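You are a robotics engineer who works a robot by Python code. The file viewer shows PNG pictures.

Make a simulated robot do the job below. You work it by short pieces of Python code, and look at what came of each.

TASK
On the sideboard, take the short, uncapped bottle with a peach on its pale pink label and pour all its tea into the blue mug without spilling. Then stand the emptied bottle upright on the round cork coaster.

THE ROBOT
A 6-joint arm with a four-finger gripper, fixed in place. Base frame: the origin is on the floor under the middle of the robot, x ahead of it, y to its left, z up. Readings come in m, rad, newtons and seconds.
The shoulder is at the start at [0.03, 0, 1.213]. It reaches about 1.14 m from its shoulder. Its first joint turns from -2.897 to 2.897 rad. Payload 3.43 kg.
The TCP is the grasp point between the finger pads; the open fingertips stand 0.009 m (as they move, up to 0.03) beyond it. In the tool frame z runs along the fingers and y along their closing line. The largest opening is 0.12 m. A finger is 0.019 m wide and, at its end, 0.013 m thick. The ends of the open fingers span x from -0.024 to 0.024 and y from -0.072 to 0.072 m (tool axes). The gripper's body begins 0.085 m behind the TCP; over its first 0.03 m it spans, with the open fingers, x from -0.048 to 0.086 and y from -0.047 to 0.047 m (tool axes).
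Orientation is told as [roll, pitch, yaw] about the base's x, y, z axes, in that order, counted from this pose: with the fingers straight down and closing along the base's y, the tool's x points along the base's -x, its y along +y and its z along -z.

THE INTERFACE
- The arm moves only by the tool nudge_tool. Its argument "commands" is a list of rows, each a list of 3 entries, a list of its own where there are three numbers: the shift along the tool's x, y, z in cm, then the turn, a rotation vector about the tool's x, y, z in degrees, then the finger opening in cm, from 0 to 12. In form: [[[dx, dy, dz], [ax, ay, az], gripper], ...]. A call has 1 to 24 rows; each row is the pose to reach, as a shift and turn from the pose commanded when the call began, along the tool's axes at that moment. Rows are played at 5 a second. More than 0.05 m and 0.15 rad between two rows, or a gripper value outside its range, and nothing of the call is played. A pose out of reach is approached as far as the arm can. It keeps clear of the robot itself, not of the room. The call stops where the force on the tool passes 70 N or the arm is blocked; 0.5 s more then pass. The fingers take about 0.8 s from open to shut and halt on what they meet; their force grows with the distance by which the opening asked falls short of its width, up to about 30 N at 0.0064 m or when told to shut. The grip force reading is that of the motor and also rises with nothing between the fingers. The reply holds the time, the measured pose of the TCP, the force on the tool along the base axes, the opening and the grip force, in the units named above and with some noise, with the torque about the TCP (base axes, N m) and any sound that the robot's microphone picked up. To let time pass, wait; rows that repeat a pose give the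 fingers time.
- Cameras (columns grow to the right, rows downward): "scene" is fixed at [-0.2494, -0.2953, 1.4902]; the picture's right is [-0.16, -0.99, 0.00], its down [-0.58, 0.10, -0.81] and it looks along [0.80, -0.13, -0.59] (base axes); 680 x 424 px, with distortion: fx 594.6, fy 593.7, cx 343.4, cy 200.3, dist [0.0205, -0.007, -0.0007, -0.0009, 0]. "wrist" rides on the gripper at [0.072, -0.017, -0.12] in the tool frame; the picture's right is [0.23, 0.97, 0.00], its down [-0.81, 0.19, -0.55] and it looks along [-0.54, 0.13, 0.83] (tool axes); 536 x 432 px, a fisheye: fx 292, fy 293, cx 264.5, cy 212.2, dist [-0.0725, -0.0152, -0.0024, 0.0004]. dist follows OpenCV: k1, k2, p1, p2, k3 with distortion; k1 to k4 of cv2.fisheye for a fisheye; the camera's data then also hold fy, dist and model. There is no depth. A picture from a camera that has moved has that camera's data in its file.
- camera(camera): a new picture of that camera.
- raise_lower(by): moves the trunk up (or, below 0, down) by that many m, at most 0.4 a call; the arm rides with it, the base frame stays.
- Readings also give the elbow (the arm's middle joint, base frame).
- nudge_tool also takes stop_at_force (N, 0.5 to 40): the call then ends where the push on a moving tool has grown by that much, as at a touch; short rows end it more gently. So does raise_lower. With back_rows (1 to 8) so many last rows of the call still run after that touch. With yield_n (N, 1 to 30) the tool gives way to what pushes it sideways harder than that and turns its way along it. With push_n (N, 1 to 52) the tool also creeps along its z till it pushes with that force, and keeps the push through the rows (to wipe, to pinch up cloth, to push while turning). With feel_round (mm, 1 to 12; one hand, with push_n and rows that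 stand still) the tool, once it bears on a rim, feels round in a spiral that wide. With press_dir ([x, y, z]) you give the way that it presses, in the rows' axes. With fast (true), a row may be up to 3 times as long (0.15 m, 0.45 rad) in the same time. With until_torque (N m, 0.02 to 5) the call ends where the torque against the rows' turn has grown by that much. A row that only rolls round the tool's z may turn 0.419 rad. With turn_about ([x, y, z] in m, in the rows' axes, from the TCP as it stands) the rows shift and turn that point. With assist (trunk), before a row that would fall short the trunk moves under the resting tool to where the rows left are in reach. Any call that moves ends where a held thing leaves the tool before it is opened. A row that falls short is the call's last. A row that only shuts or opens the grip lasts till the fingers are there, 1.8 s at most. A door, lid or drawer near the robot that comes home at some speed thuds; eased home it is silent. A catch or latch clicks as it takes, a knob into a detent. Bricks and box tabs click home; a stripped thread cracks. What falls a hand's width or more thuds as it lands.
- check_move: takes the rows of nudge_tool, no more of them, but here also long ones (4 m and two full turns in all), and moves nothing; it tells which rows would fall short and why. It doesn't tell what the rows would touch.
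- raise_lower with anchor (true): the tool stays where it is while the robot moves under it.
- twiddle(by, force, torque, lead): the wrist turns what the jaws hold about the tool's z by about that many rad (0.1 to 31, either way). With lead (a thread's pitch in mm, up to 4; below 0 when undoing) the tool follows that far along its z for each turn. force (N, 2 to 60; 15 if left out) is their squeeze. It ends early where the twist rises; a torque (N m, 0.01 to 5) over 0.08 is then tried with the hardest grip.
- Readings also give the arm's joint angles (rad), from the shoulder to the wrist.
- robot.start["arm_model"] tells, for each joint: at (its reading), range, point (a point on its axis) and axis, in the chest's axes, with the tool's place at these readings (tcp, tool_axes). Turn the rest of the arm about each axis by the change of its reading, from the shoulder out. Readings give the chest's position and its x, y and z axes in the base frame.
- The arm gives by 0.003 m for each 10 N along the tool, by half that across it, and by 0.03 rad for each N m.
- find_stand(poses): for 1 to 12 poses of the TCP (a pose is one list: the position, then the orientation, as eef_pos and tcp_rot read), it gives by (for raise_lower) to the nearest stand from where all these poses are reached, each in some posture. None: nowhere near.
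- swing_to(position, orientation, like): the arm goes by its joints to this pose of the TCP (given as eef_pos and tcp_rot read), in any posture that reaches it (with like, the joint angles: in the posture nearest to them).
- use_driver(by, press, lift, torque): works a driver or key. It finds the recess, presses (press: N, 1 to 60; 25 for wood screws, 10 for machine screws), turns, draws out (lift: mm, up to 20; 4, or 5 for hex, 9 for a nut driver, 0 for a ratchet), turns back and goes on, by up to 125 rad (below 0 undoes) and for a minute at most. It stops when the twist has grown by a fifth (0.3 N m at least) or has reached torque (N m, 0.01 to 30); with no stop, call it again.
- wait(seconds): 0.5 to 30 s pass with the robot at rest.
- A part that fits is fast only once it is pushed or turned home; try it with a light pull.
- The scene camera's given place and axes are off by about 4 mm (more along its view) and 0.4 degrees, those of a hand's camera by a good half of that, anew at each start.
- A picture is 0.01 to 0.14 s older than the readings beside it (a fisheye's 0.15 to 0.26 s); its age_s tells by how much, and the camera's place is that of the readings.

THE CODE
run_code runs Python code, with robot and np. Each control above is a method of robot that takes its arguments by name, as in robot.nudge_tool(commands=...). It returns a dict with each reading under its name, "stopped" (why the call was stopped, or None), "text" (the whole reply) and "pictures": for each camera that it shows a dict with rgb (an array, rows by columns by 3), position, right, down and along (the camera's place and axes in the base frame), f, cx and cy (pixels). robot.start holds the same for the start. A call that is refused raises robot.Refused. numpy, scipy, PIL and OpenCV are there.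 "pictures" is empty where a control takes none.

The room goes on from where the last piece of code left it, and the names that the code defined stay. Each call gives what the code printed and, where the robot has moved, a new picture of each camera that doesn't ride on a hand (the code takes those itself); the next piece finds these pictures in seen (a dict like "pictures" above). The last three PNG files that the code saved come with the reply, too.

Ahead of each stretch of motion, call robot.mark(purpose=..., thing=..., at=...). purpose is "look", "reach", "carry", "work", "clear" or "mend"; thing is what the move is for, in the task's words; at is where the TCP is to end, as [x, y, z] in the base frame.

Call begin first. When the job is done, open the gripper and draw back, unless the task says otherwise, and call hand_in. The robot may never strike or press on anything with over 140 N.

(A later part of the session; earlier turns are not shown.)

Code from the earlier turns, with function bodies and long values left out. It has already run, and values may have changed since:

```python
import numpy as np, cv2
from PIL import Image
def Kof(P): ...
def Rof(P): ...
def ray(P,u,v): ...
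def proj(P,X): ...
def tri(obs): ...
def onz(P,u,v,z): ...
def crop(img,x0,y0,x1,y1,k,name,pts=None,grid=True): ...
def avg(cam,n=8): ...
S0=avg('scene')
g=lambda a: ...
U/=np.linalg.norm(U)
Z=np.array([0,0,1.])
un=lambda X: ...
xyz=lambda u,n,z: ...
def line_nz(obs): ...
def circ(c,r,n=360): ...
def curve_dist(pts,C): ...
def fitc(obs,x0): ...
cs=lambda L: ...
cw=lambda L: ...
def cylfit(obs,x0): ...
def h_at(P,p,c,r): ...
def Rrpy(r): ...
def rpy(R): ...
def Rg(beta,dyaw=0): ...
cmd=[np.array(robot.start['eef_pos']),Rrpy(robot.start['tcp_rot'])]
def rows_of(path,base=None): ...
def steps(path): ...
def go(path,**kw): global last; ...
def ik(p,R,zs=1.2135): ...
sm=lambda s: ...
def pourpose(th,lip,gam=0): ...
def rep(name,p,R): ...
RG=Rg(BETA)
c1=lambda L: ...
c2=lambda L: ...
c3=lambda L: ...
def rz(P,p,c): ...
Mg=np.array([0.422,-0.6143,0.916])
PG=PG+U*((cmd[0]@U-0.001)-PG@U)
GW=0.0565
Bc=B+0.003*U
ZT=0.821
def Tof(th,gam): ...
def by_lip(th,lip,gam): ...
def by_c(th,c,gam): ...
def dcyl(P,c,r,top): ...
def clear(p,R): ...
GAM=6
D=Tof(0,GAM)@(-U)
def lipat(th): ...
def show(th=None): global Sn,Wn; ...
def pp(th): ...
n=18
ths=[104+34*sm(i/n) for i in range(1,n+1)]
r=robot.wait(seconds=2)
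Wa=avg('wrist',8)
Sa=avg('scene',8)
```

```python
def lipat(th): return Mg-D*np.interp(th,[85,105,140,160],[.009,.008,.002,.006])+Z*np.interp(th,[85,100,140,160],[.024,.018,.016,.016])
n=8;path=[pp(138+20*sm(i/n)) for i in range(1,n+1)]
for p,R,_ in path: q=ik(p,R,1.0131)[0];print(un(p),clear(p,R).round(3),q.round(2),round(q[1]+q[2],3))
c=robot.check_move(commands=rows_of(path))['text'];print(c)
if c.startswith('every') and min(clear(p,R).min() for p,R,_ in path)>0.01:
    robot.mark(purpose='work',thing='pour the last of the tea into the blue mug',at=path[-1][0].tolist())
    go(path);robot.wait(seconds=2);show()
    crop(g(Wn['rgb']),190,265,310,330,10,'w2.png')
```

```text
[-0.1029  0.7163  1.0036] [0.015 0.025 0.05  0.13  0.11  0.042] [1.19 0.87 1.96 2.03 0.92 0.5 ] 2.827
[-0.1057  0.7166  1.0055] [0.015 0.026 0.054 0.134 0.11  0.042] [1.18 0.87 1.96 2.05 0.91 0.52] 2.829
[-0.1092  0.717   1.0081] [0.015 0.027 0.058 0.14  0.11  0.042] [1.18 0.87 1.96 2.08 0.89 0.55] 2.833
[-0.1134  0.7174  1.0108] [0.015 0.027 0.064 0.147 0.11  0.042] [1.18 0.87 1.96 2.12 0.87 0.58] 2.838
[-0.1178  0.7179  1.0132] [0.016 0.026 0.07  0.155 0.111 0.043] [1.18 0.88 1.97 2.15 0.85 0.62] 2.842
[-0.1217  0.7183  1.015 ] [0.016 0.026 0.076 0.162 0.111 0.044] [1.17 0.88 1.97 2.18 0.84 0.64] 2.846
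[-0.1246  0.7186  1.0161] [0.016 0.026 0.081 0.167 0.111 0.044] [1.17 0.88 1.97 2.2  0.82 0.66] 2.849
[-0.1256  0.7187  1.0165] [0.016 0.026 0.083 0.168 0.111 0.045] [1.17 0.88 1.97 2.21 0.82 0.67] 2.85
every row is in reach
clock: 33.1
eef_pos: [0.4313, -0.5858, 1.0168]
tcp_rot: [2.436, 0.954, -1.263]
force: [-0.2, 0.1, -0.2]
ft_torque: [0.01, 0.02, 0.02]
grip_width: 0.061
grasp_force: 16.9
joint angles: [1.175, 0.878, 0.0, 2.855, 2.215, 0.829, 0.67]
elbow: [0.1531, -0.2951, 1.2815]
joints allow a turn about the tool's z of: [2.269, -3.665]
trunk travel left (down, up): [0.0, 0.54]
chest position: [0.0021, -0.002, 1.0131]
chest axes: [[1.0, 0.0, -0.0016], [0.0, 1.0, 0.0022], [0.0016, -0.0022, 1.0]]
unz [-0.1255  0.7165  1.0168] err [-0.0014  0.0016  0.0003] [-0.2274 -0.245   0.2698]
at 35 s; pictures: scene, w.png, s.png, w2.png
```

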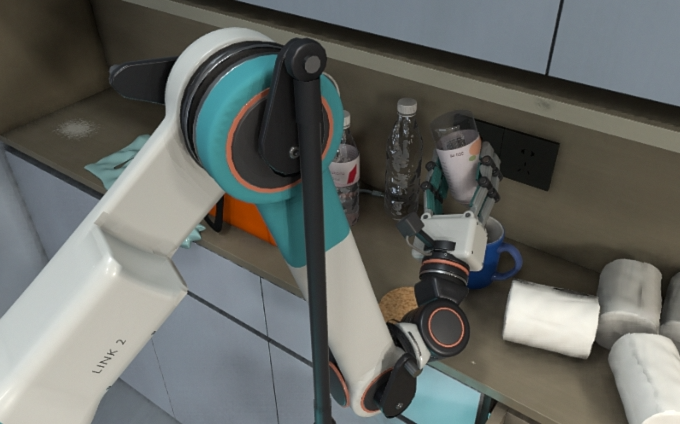

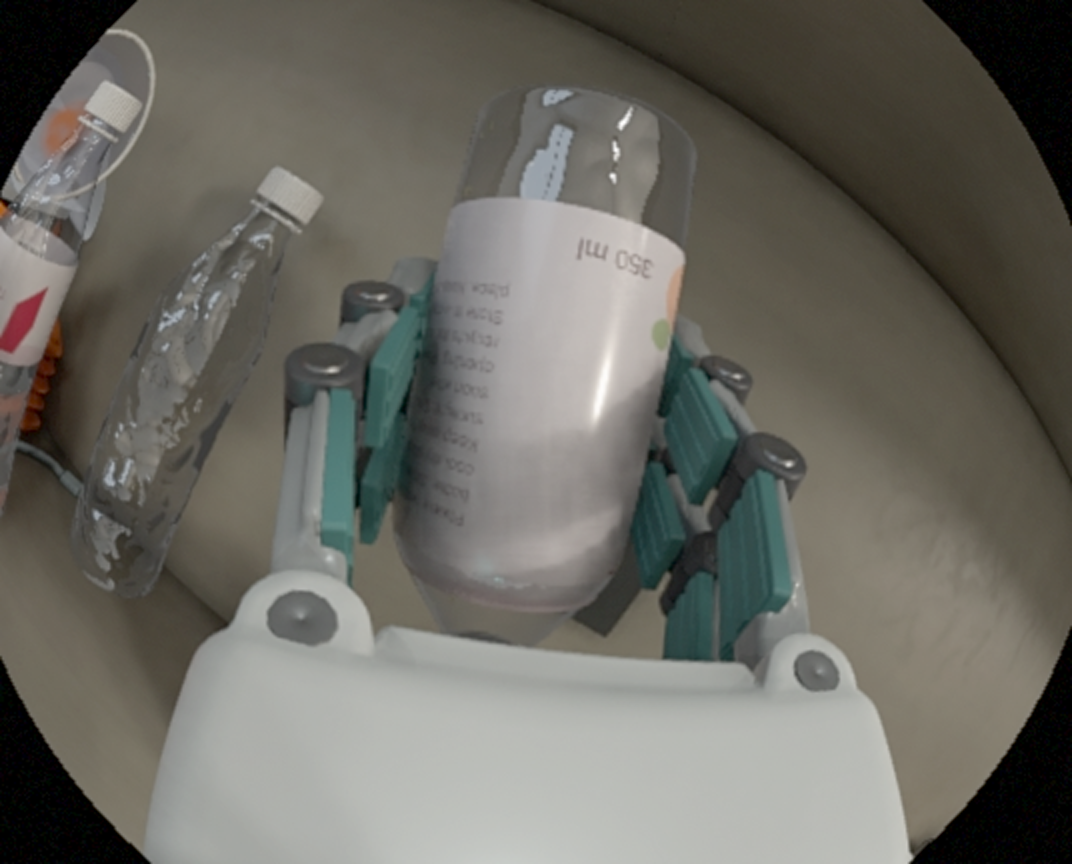

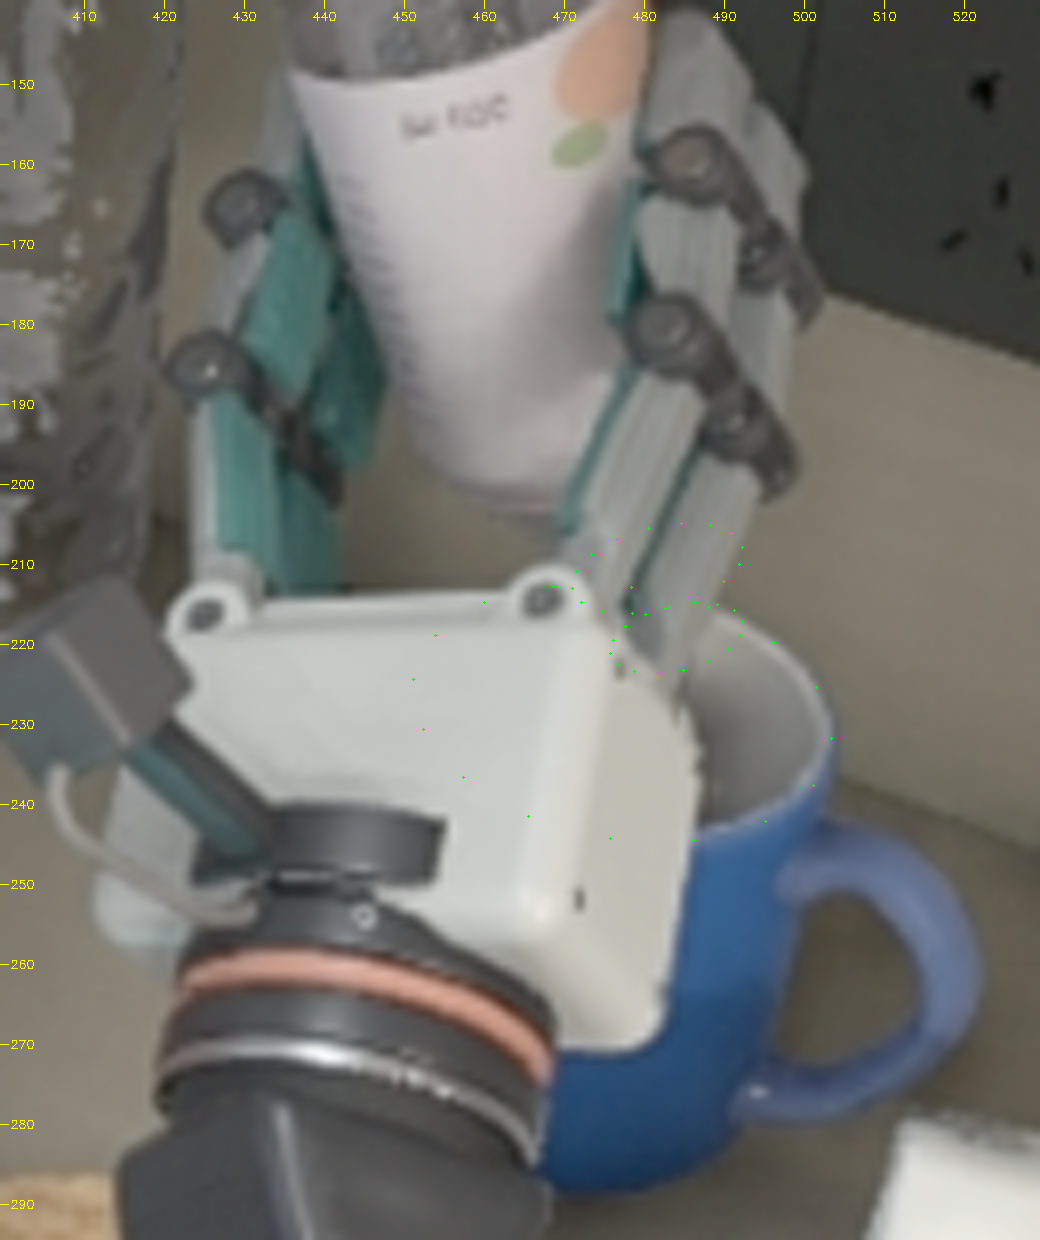

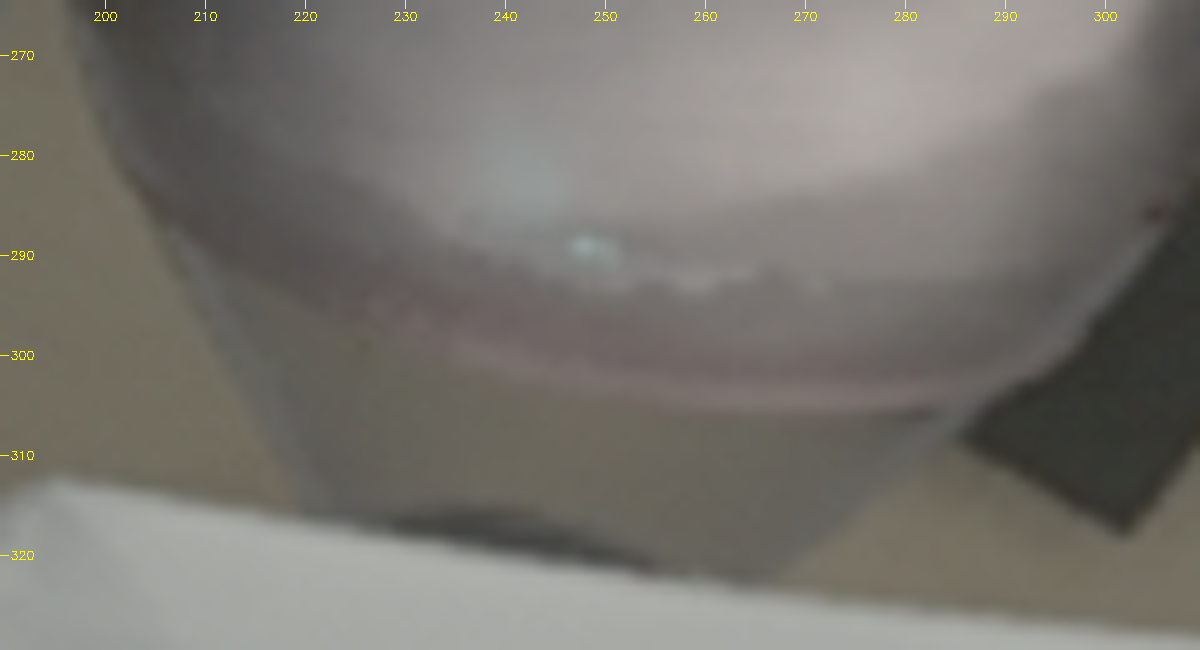

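```python
Co=np.array([0.358,-0.4985,0.826]);GP=12
Ch=np.array([Co[0],Co[1],Bc[2]+(Co[2]-ZT)+0.018])
n=24;v=np.minimum(1,np.minimum((np.arange(n)+.7)/3,(n-np.arange(n)-.5)/4));s=np.cumsum(v)/v.sum()
def clip_(th):
    p,R,_=pp(th);return p+(R@RG.T)@(Bc-PG)
path=[]
for si in s:
    th=158*(1-si);w=sm(np.clip((100-th)/100,0,1))
    the=th if th>100 else 100-22*(1-np.exp(-(100-th)/22))
    c0=clip_(the);wz=sm(np.clip((85-th)/85,0,1))
    c=c0+(Ch-c0)*np.array([w,w,wz])+Z*0.006*np.sin(np.pi*np.clip((130-th)/130,0,1))
    p,R=by_c(th,c,GAM+(GP-GAM)*w);path.append((p,R,GW));q=ik(p,R,1.0131)[0]
    print(round(th),un(p),clear(p,R).round(3),q.round(2),round(q[1]+q[2],3))
pe=path[-1][0]-Z*0.025
c=robot.check_move(commands=rows_of(path))['text'];print(steps(path),c,robot.check_move(commands=rows_of(path[1::2]+[(pe,path[-1][1],GW)]))['text'])
if c.startswith('every') and min(clear(p,R).min() for p,R,_ in path)>0.01 and steps(path)[1]<0.15:
    robot.mark(purpose='carry',thing='emptied bottle, to the round cork coaster',at=(path[-1][0]-Z*0.018).tolist())
    go(path)
    Wn=avg('wrist',4);Sn=avg('scene',4)
    crop(g(Wn['rgb']),0,0,536,432,2,'w.png',grid=False,pts=proj(Wn,circ(Co,.0505,40)))
    crop(g(Sn['rgb']),350,190,540,350,6,'s.png')
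```

```text
156 [-0.1234  0.7185  1.0156] [0.016 0.026 0.079 0.165 0.111 0.044] [1.17 0.88 1.97 2.19 0.83 0.66] 2.847
152 [-0.1181  0.7179  1.0133] [0.016 0.026 0.071 0.156 0.111 0.043] [1.18 0.88 1.97 2.15 0.85 0.62] 2.842
145 [-0.11    0.7171  1.0086] [0.015 0.027 0.06  0.141 0.11  0.042] [1.18 0.87 1.96 2.09 0.89 0.56] 2.834
137 [-0.1008  0.7161  1.0023] [0.015 0.025 0.048 0.127 0.11  0.043] [1.19 0.86 1.96 2.02 0.92 0.48] 2.825
130 [-0.0907  0.715   0.995 ] [0.016 0.024 0.039 0.112 0.111 0.044] [1.19 0.85 1.96 1.95 0.95 0.41] 2.818
122 [-0.0817  0.7141  0.9877] [0.017 0.022 0.032 0.1   0.112 0.049] [1.19 0.84 1.97 1.88 0.97 0.33] 2.809
114 [-0.0739  0.7133  0.9793] [0.019 0.021 0.028 0.09  0.114 0.054] [1.19 0.83 1.97 1.81 0.99 0.25] 2.8
107 [-0.0675  0.7126  0.9702] [0.02  0.02  0.026 0.083 0.113 0.06 ] [1.18 0.82 1.97 1.73 1.   0.17] 2.792
99 [-0.0633  0.7121  0.9606] [0.018 0.019 0.025 0.078 0.107 0.067] [1.18 0.8  1.98 1.66 1.01 0.09] 2.783
92 [-0.0623  0.7096  0.9545] [0.016 0.02  0.028 0.077 0.105 0.08 ] [1.19 0.78 1.99 1.59 1.02 0.02] 2.768
84 [-0.0642  0.7039  0.9504] [0.016 0.02  0.034 0.08  0.094 0.079] [ 1.19  0.75  2.    1.51  1.03 -0.06] 2.752
76 [-0.0668  0.6953  0.9469] [0.017 0.018 0.044 0.086 0.081 0.075] [ 1.2   0.71  2.03  1.44  1.04 -0.15] 2.74
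69 [-0.0718  0.6848  0.9431] [0.017 0.014 0.056 0.096 0.069 0.069] [ 1.21  0.68  2.05  1.37  1.05 -0.23] 2.731
61 [-0.0785  0.6728  0.9396] [0.02  0.013 0.07  0.11  0.058 0.063] [ 1.23  0.64  2.08  1.31  1.06 -0.32] 2.723
53 [-0.0856  0.66    0.9366] [0.023 0.01  0.086 0.126 0.048 0.059] [ 1.24  0.61  2.11  1.24  1.06 -0.42] 2.718
46 [-0.0927  0.6468  0.934 ] [0.029 0.011 0.102 0.143 0.039 0.055] [ 1.25  0.57  2.14  1.18  1.05 -0.51] 2.716
38 [-0.0995  0.634   0.9315] [0.035 0.017 0.119 0.16  0.032 0.053] [ 1.26  0.53  2.18  1.13  1.04 -0.61] 2.716
31 [-0.1057  0.6221  0.9293] [0.044 0.026 0.134 0.177 0.027 0.052] [ 1.27  0.5   2.22  1.08  1.02 -0.7 ] 2.719
23 [-0.111   0.6118  0.9273] [0.05  0.035 0.148 0.193 0.023 0.053] [ 1.27  0.47  2.26  1.02  0.98 -0.8 ] 2.726
15 [-0.115   0.6036  0.9256] [0.056 0.043 0.159 0.205 0.021 0.054] [ 1.27  0.45  2.29  0.97  0.94 -0.89] 2.737
9 [-0.1172  0.5987  0.9243] [0.06  0.048 0.164 0.208 0.021 0.056] [ 1.25  0.43  2.32  0.93  0.89 -0.96] 2.748
4 [-0.1179  0.5967  0.9236] [0.062 0.051 0.166 0.209 0.022 0.059] [ 1.24  0.42  2.34  0.9   0.85 -1.01] 2.758
1 [-0.1179  0.5962  0.9233] [0.062 0.052 0.166 0.209 0.023 0.06 ] [ 1.23  0.41  2.35  0.87  0.82 -1.03] 2.764
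0 [-0.1179  0.5961  0.9232] [0.062 0.052 0.166 0.209 0.023 0.061] [ 1.23  0.41  2.35  0.87  0.81 -1.04] 2.766
(np.float64(0.015177409519853283), 0.13375387326622887) every row is in reach every row is in reach
clock: 40.1
eef_pos: [0.3494, -0.4968, 0.9253]
tcp_rot: [-0.002, -1.083, -0.552]
force: [-0.3, 0.1, -0.8]
ft_torque: [-0.04, 0.01, 0.01]
grip_width: 0.061
grasp_force: 16.8
joint angles: [1.229, 0.405, 0.0, 2.765, 0.869, 0.808, -1.044]
elbow: [0.0818, -0.1531, 1.3959]
joints allow a turn about the tool's z of: [4.014, -1.92]
trunk travel left (down, up): [0.0, 0.54]
chest position: [0.0008, -0.0012, 1.0136]
chest axes: [[1.0, 0.0, -0.0012], [0.0, 1.0, 0.0013], [0.0012, -0.0013, 1.0]]
unz [-0.1177  0.5958  0.9253] err [-0.0001  0.0003  0.0021] [-0.0727 -0.0155 -0.0249]
at 40 s; pictures: scene, w.png, s.png
```

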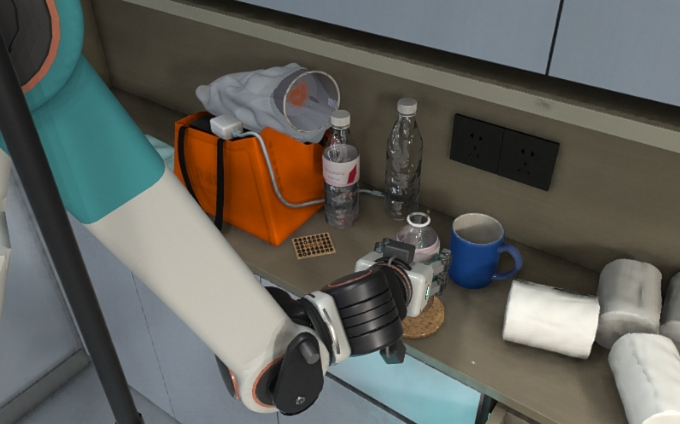

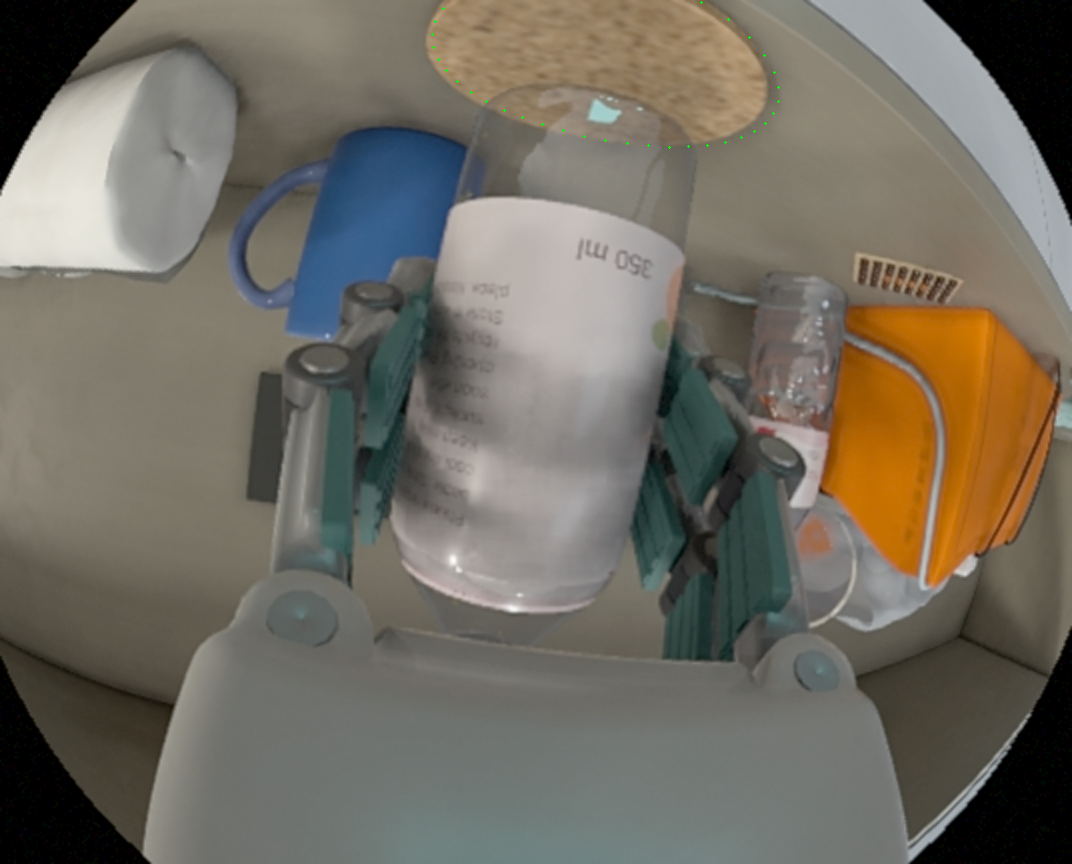

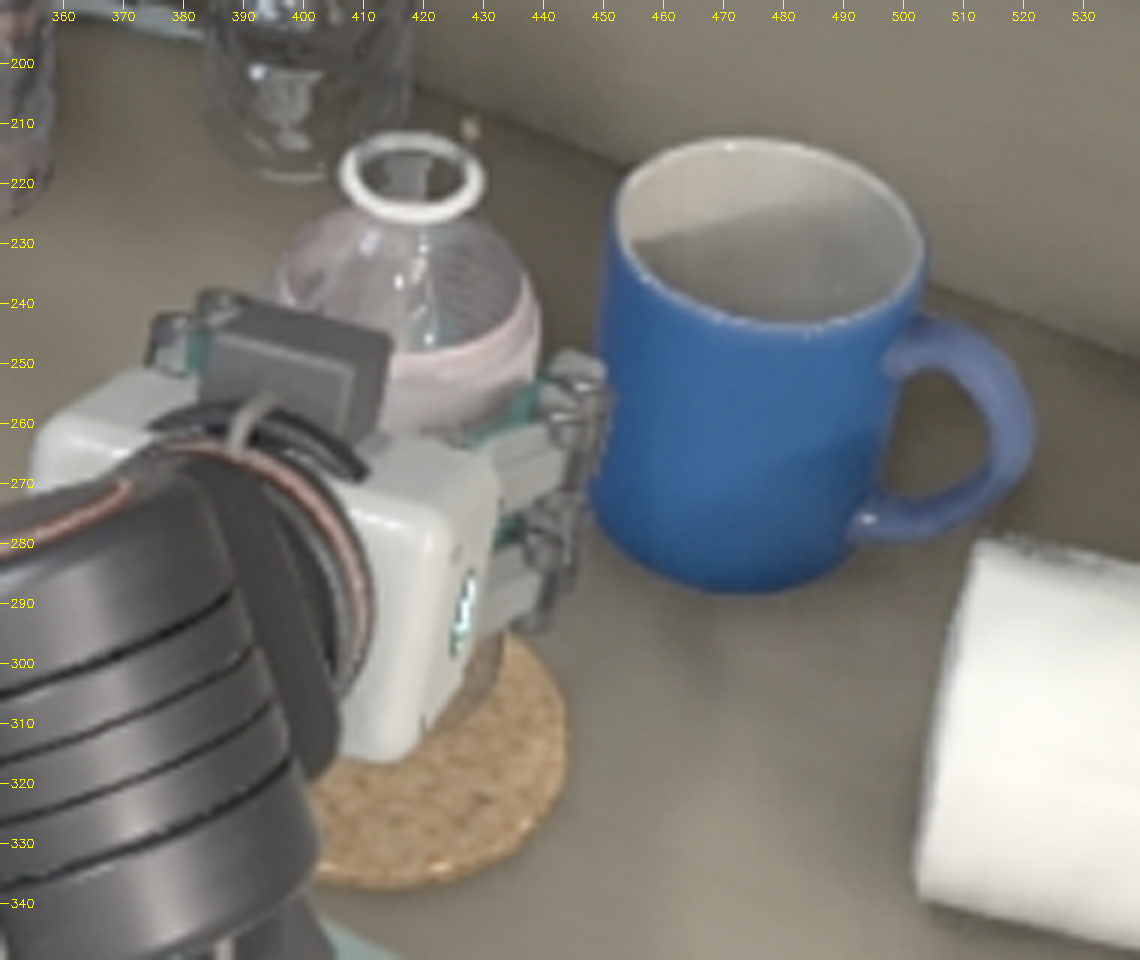

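```python
p0,RP=cmd[0].copy(),cmd[1].copy()
dz=[.004,.008,.011,.0135,.0155,.017,.0185,.0195,.0205,.0215,.0225,.0235,.0245,.0255]
path=[(p0-Z*d-U*0.002*min(1,d/.011),RP,GW) for d in dz]
robot.mark(purpose='carry',thing='emptied bottle, onto the round cork coaster',at=(p0-Z*0.019-U*.002).tolist())
r=go(path,stop_at_force=2.5);print(r['stopped'])
Wn=avg('wrist',4);Sn=avg('scene',4)
crop(g(Wn['rgb']),0,0,536,432,2,'w.png',grid=False)
```

```text
clock: 42.3
eef_pos: [0.3487, -0.4983, 0.906]
tcp_rot: [0.001, -1.082, -0.554]
force: [0.2, 0.8, -0.1]
ft_torque: [-0.06, -0.02, 0.0]
grip_width: 0.061
grasp_force: 16.5
joint angles: [1.234, 0.468, 0.0, 2.822, 0.873, 0.813, -1.047]
elbow: [0.093, -0.1791, 1.3894]
joints allow a turn about the tool's z of: [4.014, -1.92]
trunk travel left (down, up): [-0.001, 0.539]
chest position: [0.0008, -0.0014, 1.0136]
chest axes: [[1.0, 0.0, -0.0012], [0.0, 1.0, 0.0014], [0.0012, -0.0014, 1.0]]
stopped in row 8: the force on the tool changed by as much as was asked; the commanded pose now lies on the row's line, as far along as the tool got
unz [-0.1193  0.5964  0.906 ] err [0.0006 0.0003 0.0083] [ 0.026  -0.0091  0.0123]
stopped in row 8: the force on the tool changed by as much as was asked; the commanded pose now lies on the row's line, as far along as the tool got
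at 42 s; pictures: scene, w.png
```

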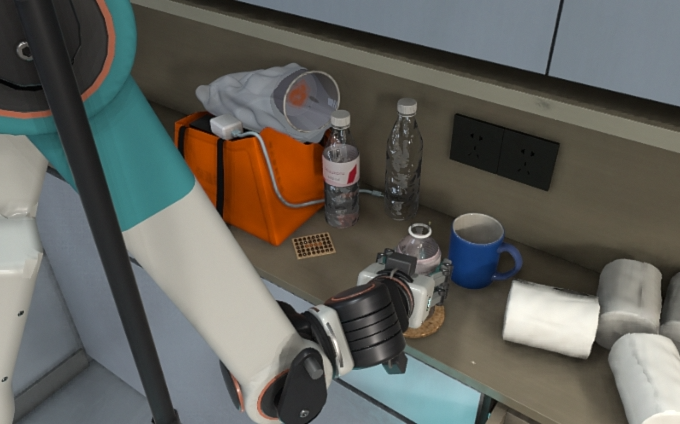

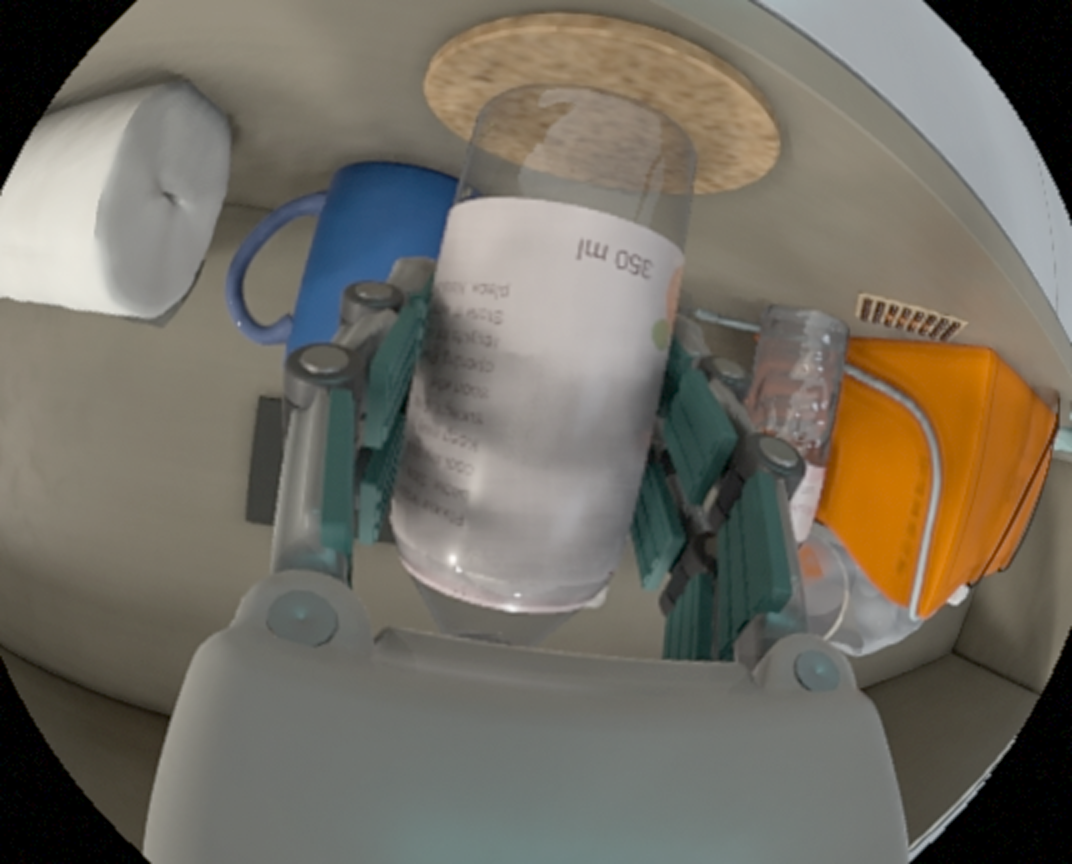

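```python
p0,Rc=cmd[0].copy(),cmd[1].copy();n=8
pe=p0-0.13*Rc[:,2]
path=[(p0,Rc,0.085)]+[(p0+(pe-p0)*sm(i/n),Rc,0.085+0.03*sm(i/n)) for i in range(1,n+1)]
c=robot.check_move(commands=rows_of(path))['text'];print(c)
if c.startswith('every'):
    robot.mark(purpose='clear',thing='emptied bottle on the cork coaster',at=pe.tolist())
    go(path)
    Wn=avg('wrist',6);Sn=avg('scene',6)
    crop(g(Wn['rgb']),0,0,536,432,2,'w.png',grid=False)
    crop(g(Sn['rgb']),350,170,560,350,6,'s.png')
    d=np.abs(Sn['rgb'].astype(int)-S0['rgb']).max(2);Image.fromarray(np.clip(d*5,0,255).astype(np.uint8)).resize((1360,848)).save('d.png')
```

```text
every row is in reach
clock: 45.3
eef_pos: [0.2504, -0.4381, 0.9679]
tcp_rot: [0.005, -1.077, -0.553]
force: [-0.4, -0.5, 0.8]
ft_torque: [0.0, -0.02, -0.01]
grip_width: 0.1151
grasp_force: 0.1
joint angles: [1.459, 0.138, 0.0, 2.679, 0.974, 1.0, -1.216]
elbow: [0.0378, -0.0573, 1.4283]
joints allow a turn about the tool's z of: [4.189, -1.745]
trunk travel left (down, up): [-0.001, 0.539]
chest position: [0.0003, -0.0008, 1.0136]
chest axes: [[1.0, 0.0, -0.0007], [0.0, 1.0, 0.0009], [0.0007, -0.0009, 1.0]]
unz [-0.1437  0.4837  0.9679] err [-0.0006 -0.0001  0.0009] [0.2426 0.1869 0.2594]
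at 45 s; pictures: scene, w.png, s.png, d.png
```

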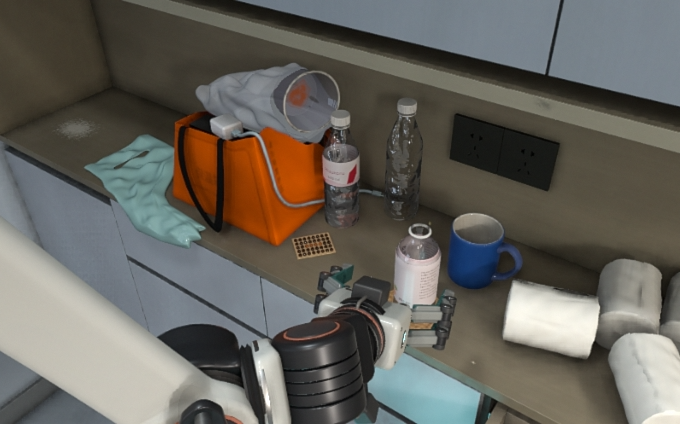

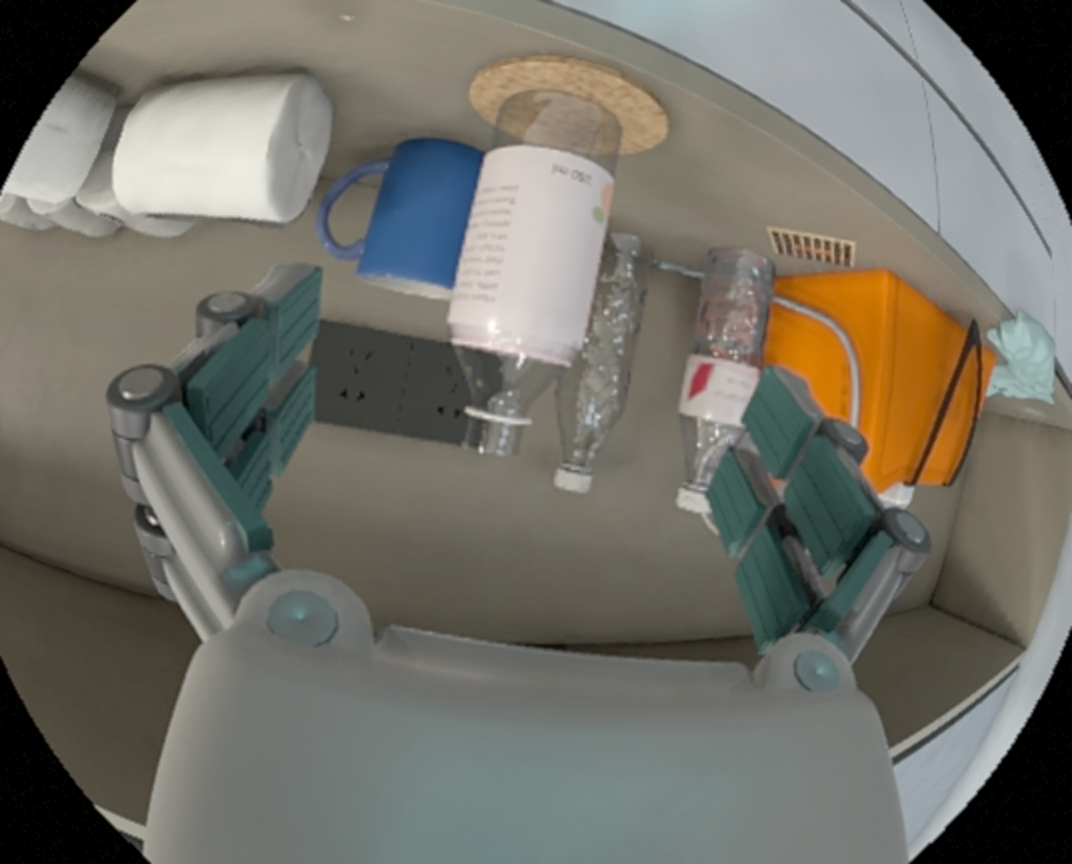

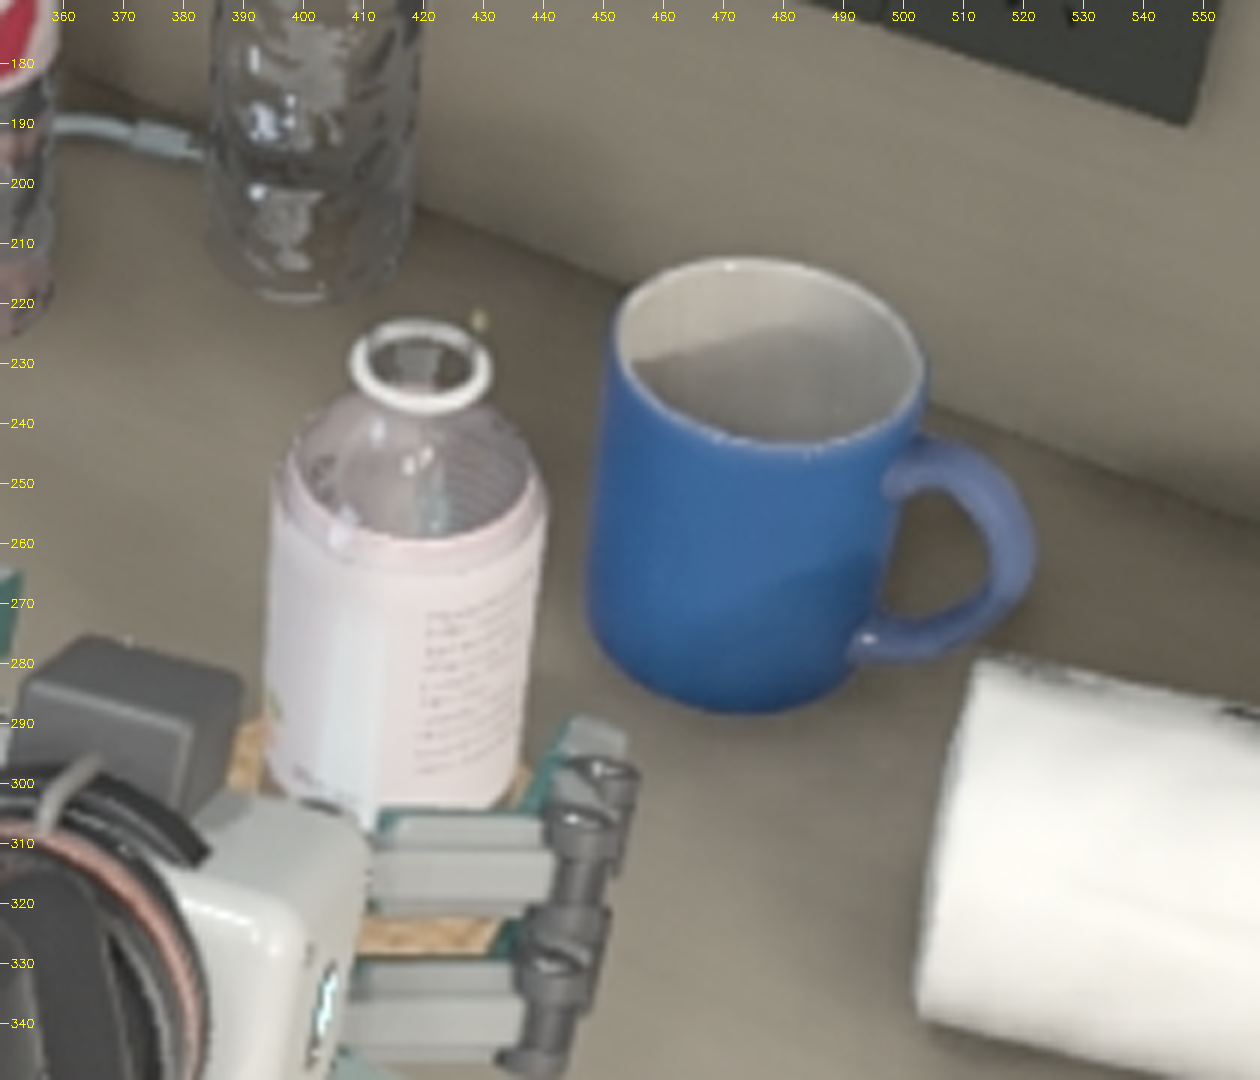

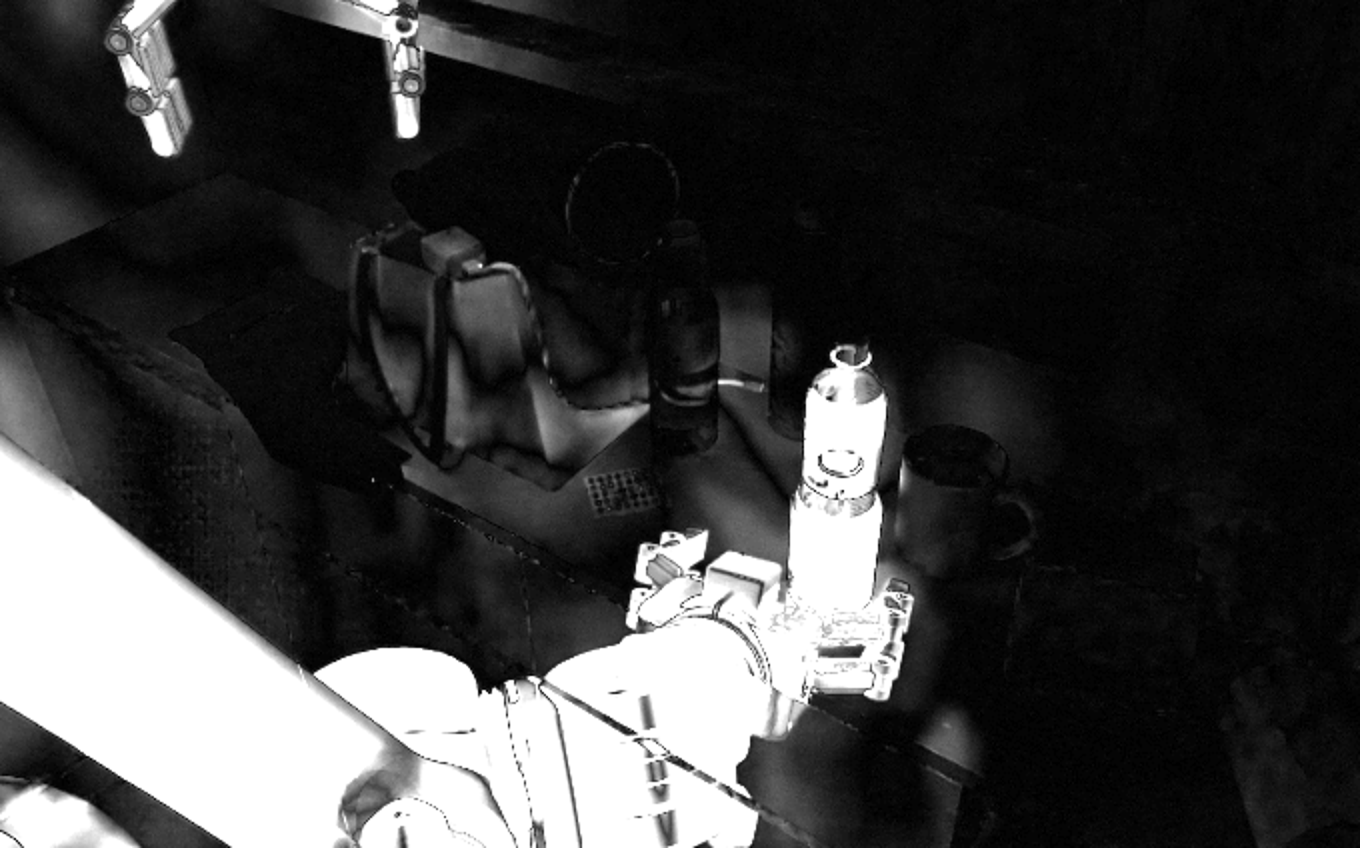

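Request:
hand_in()

```text
Handed in.
```

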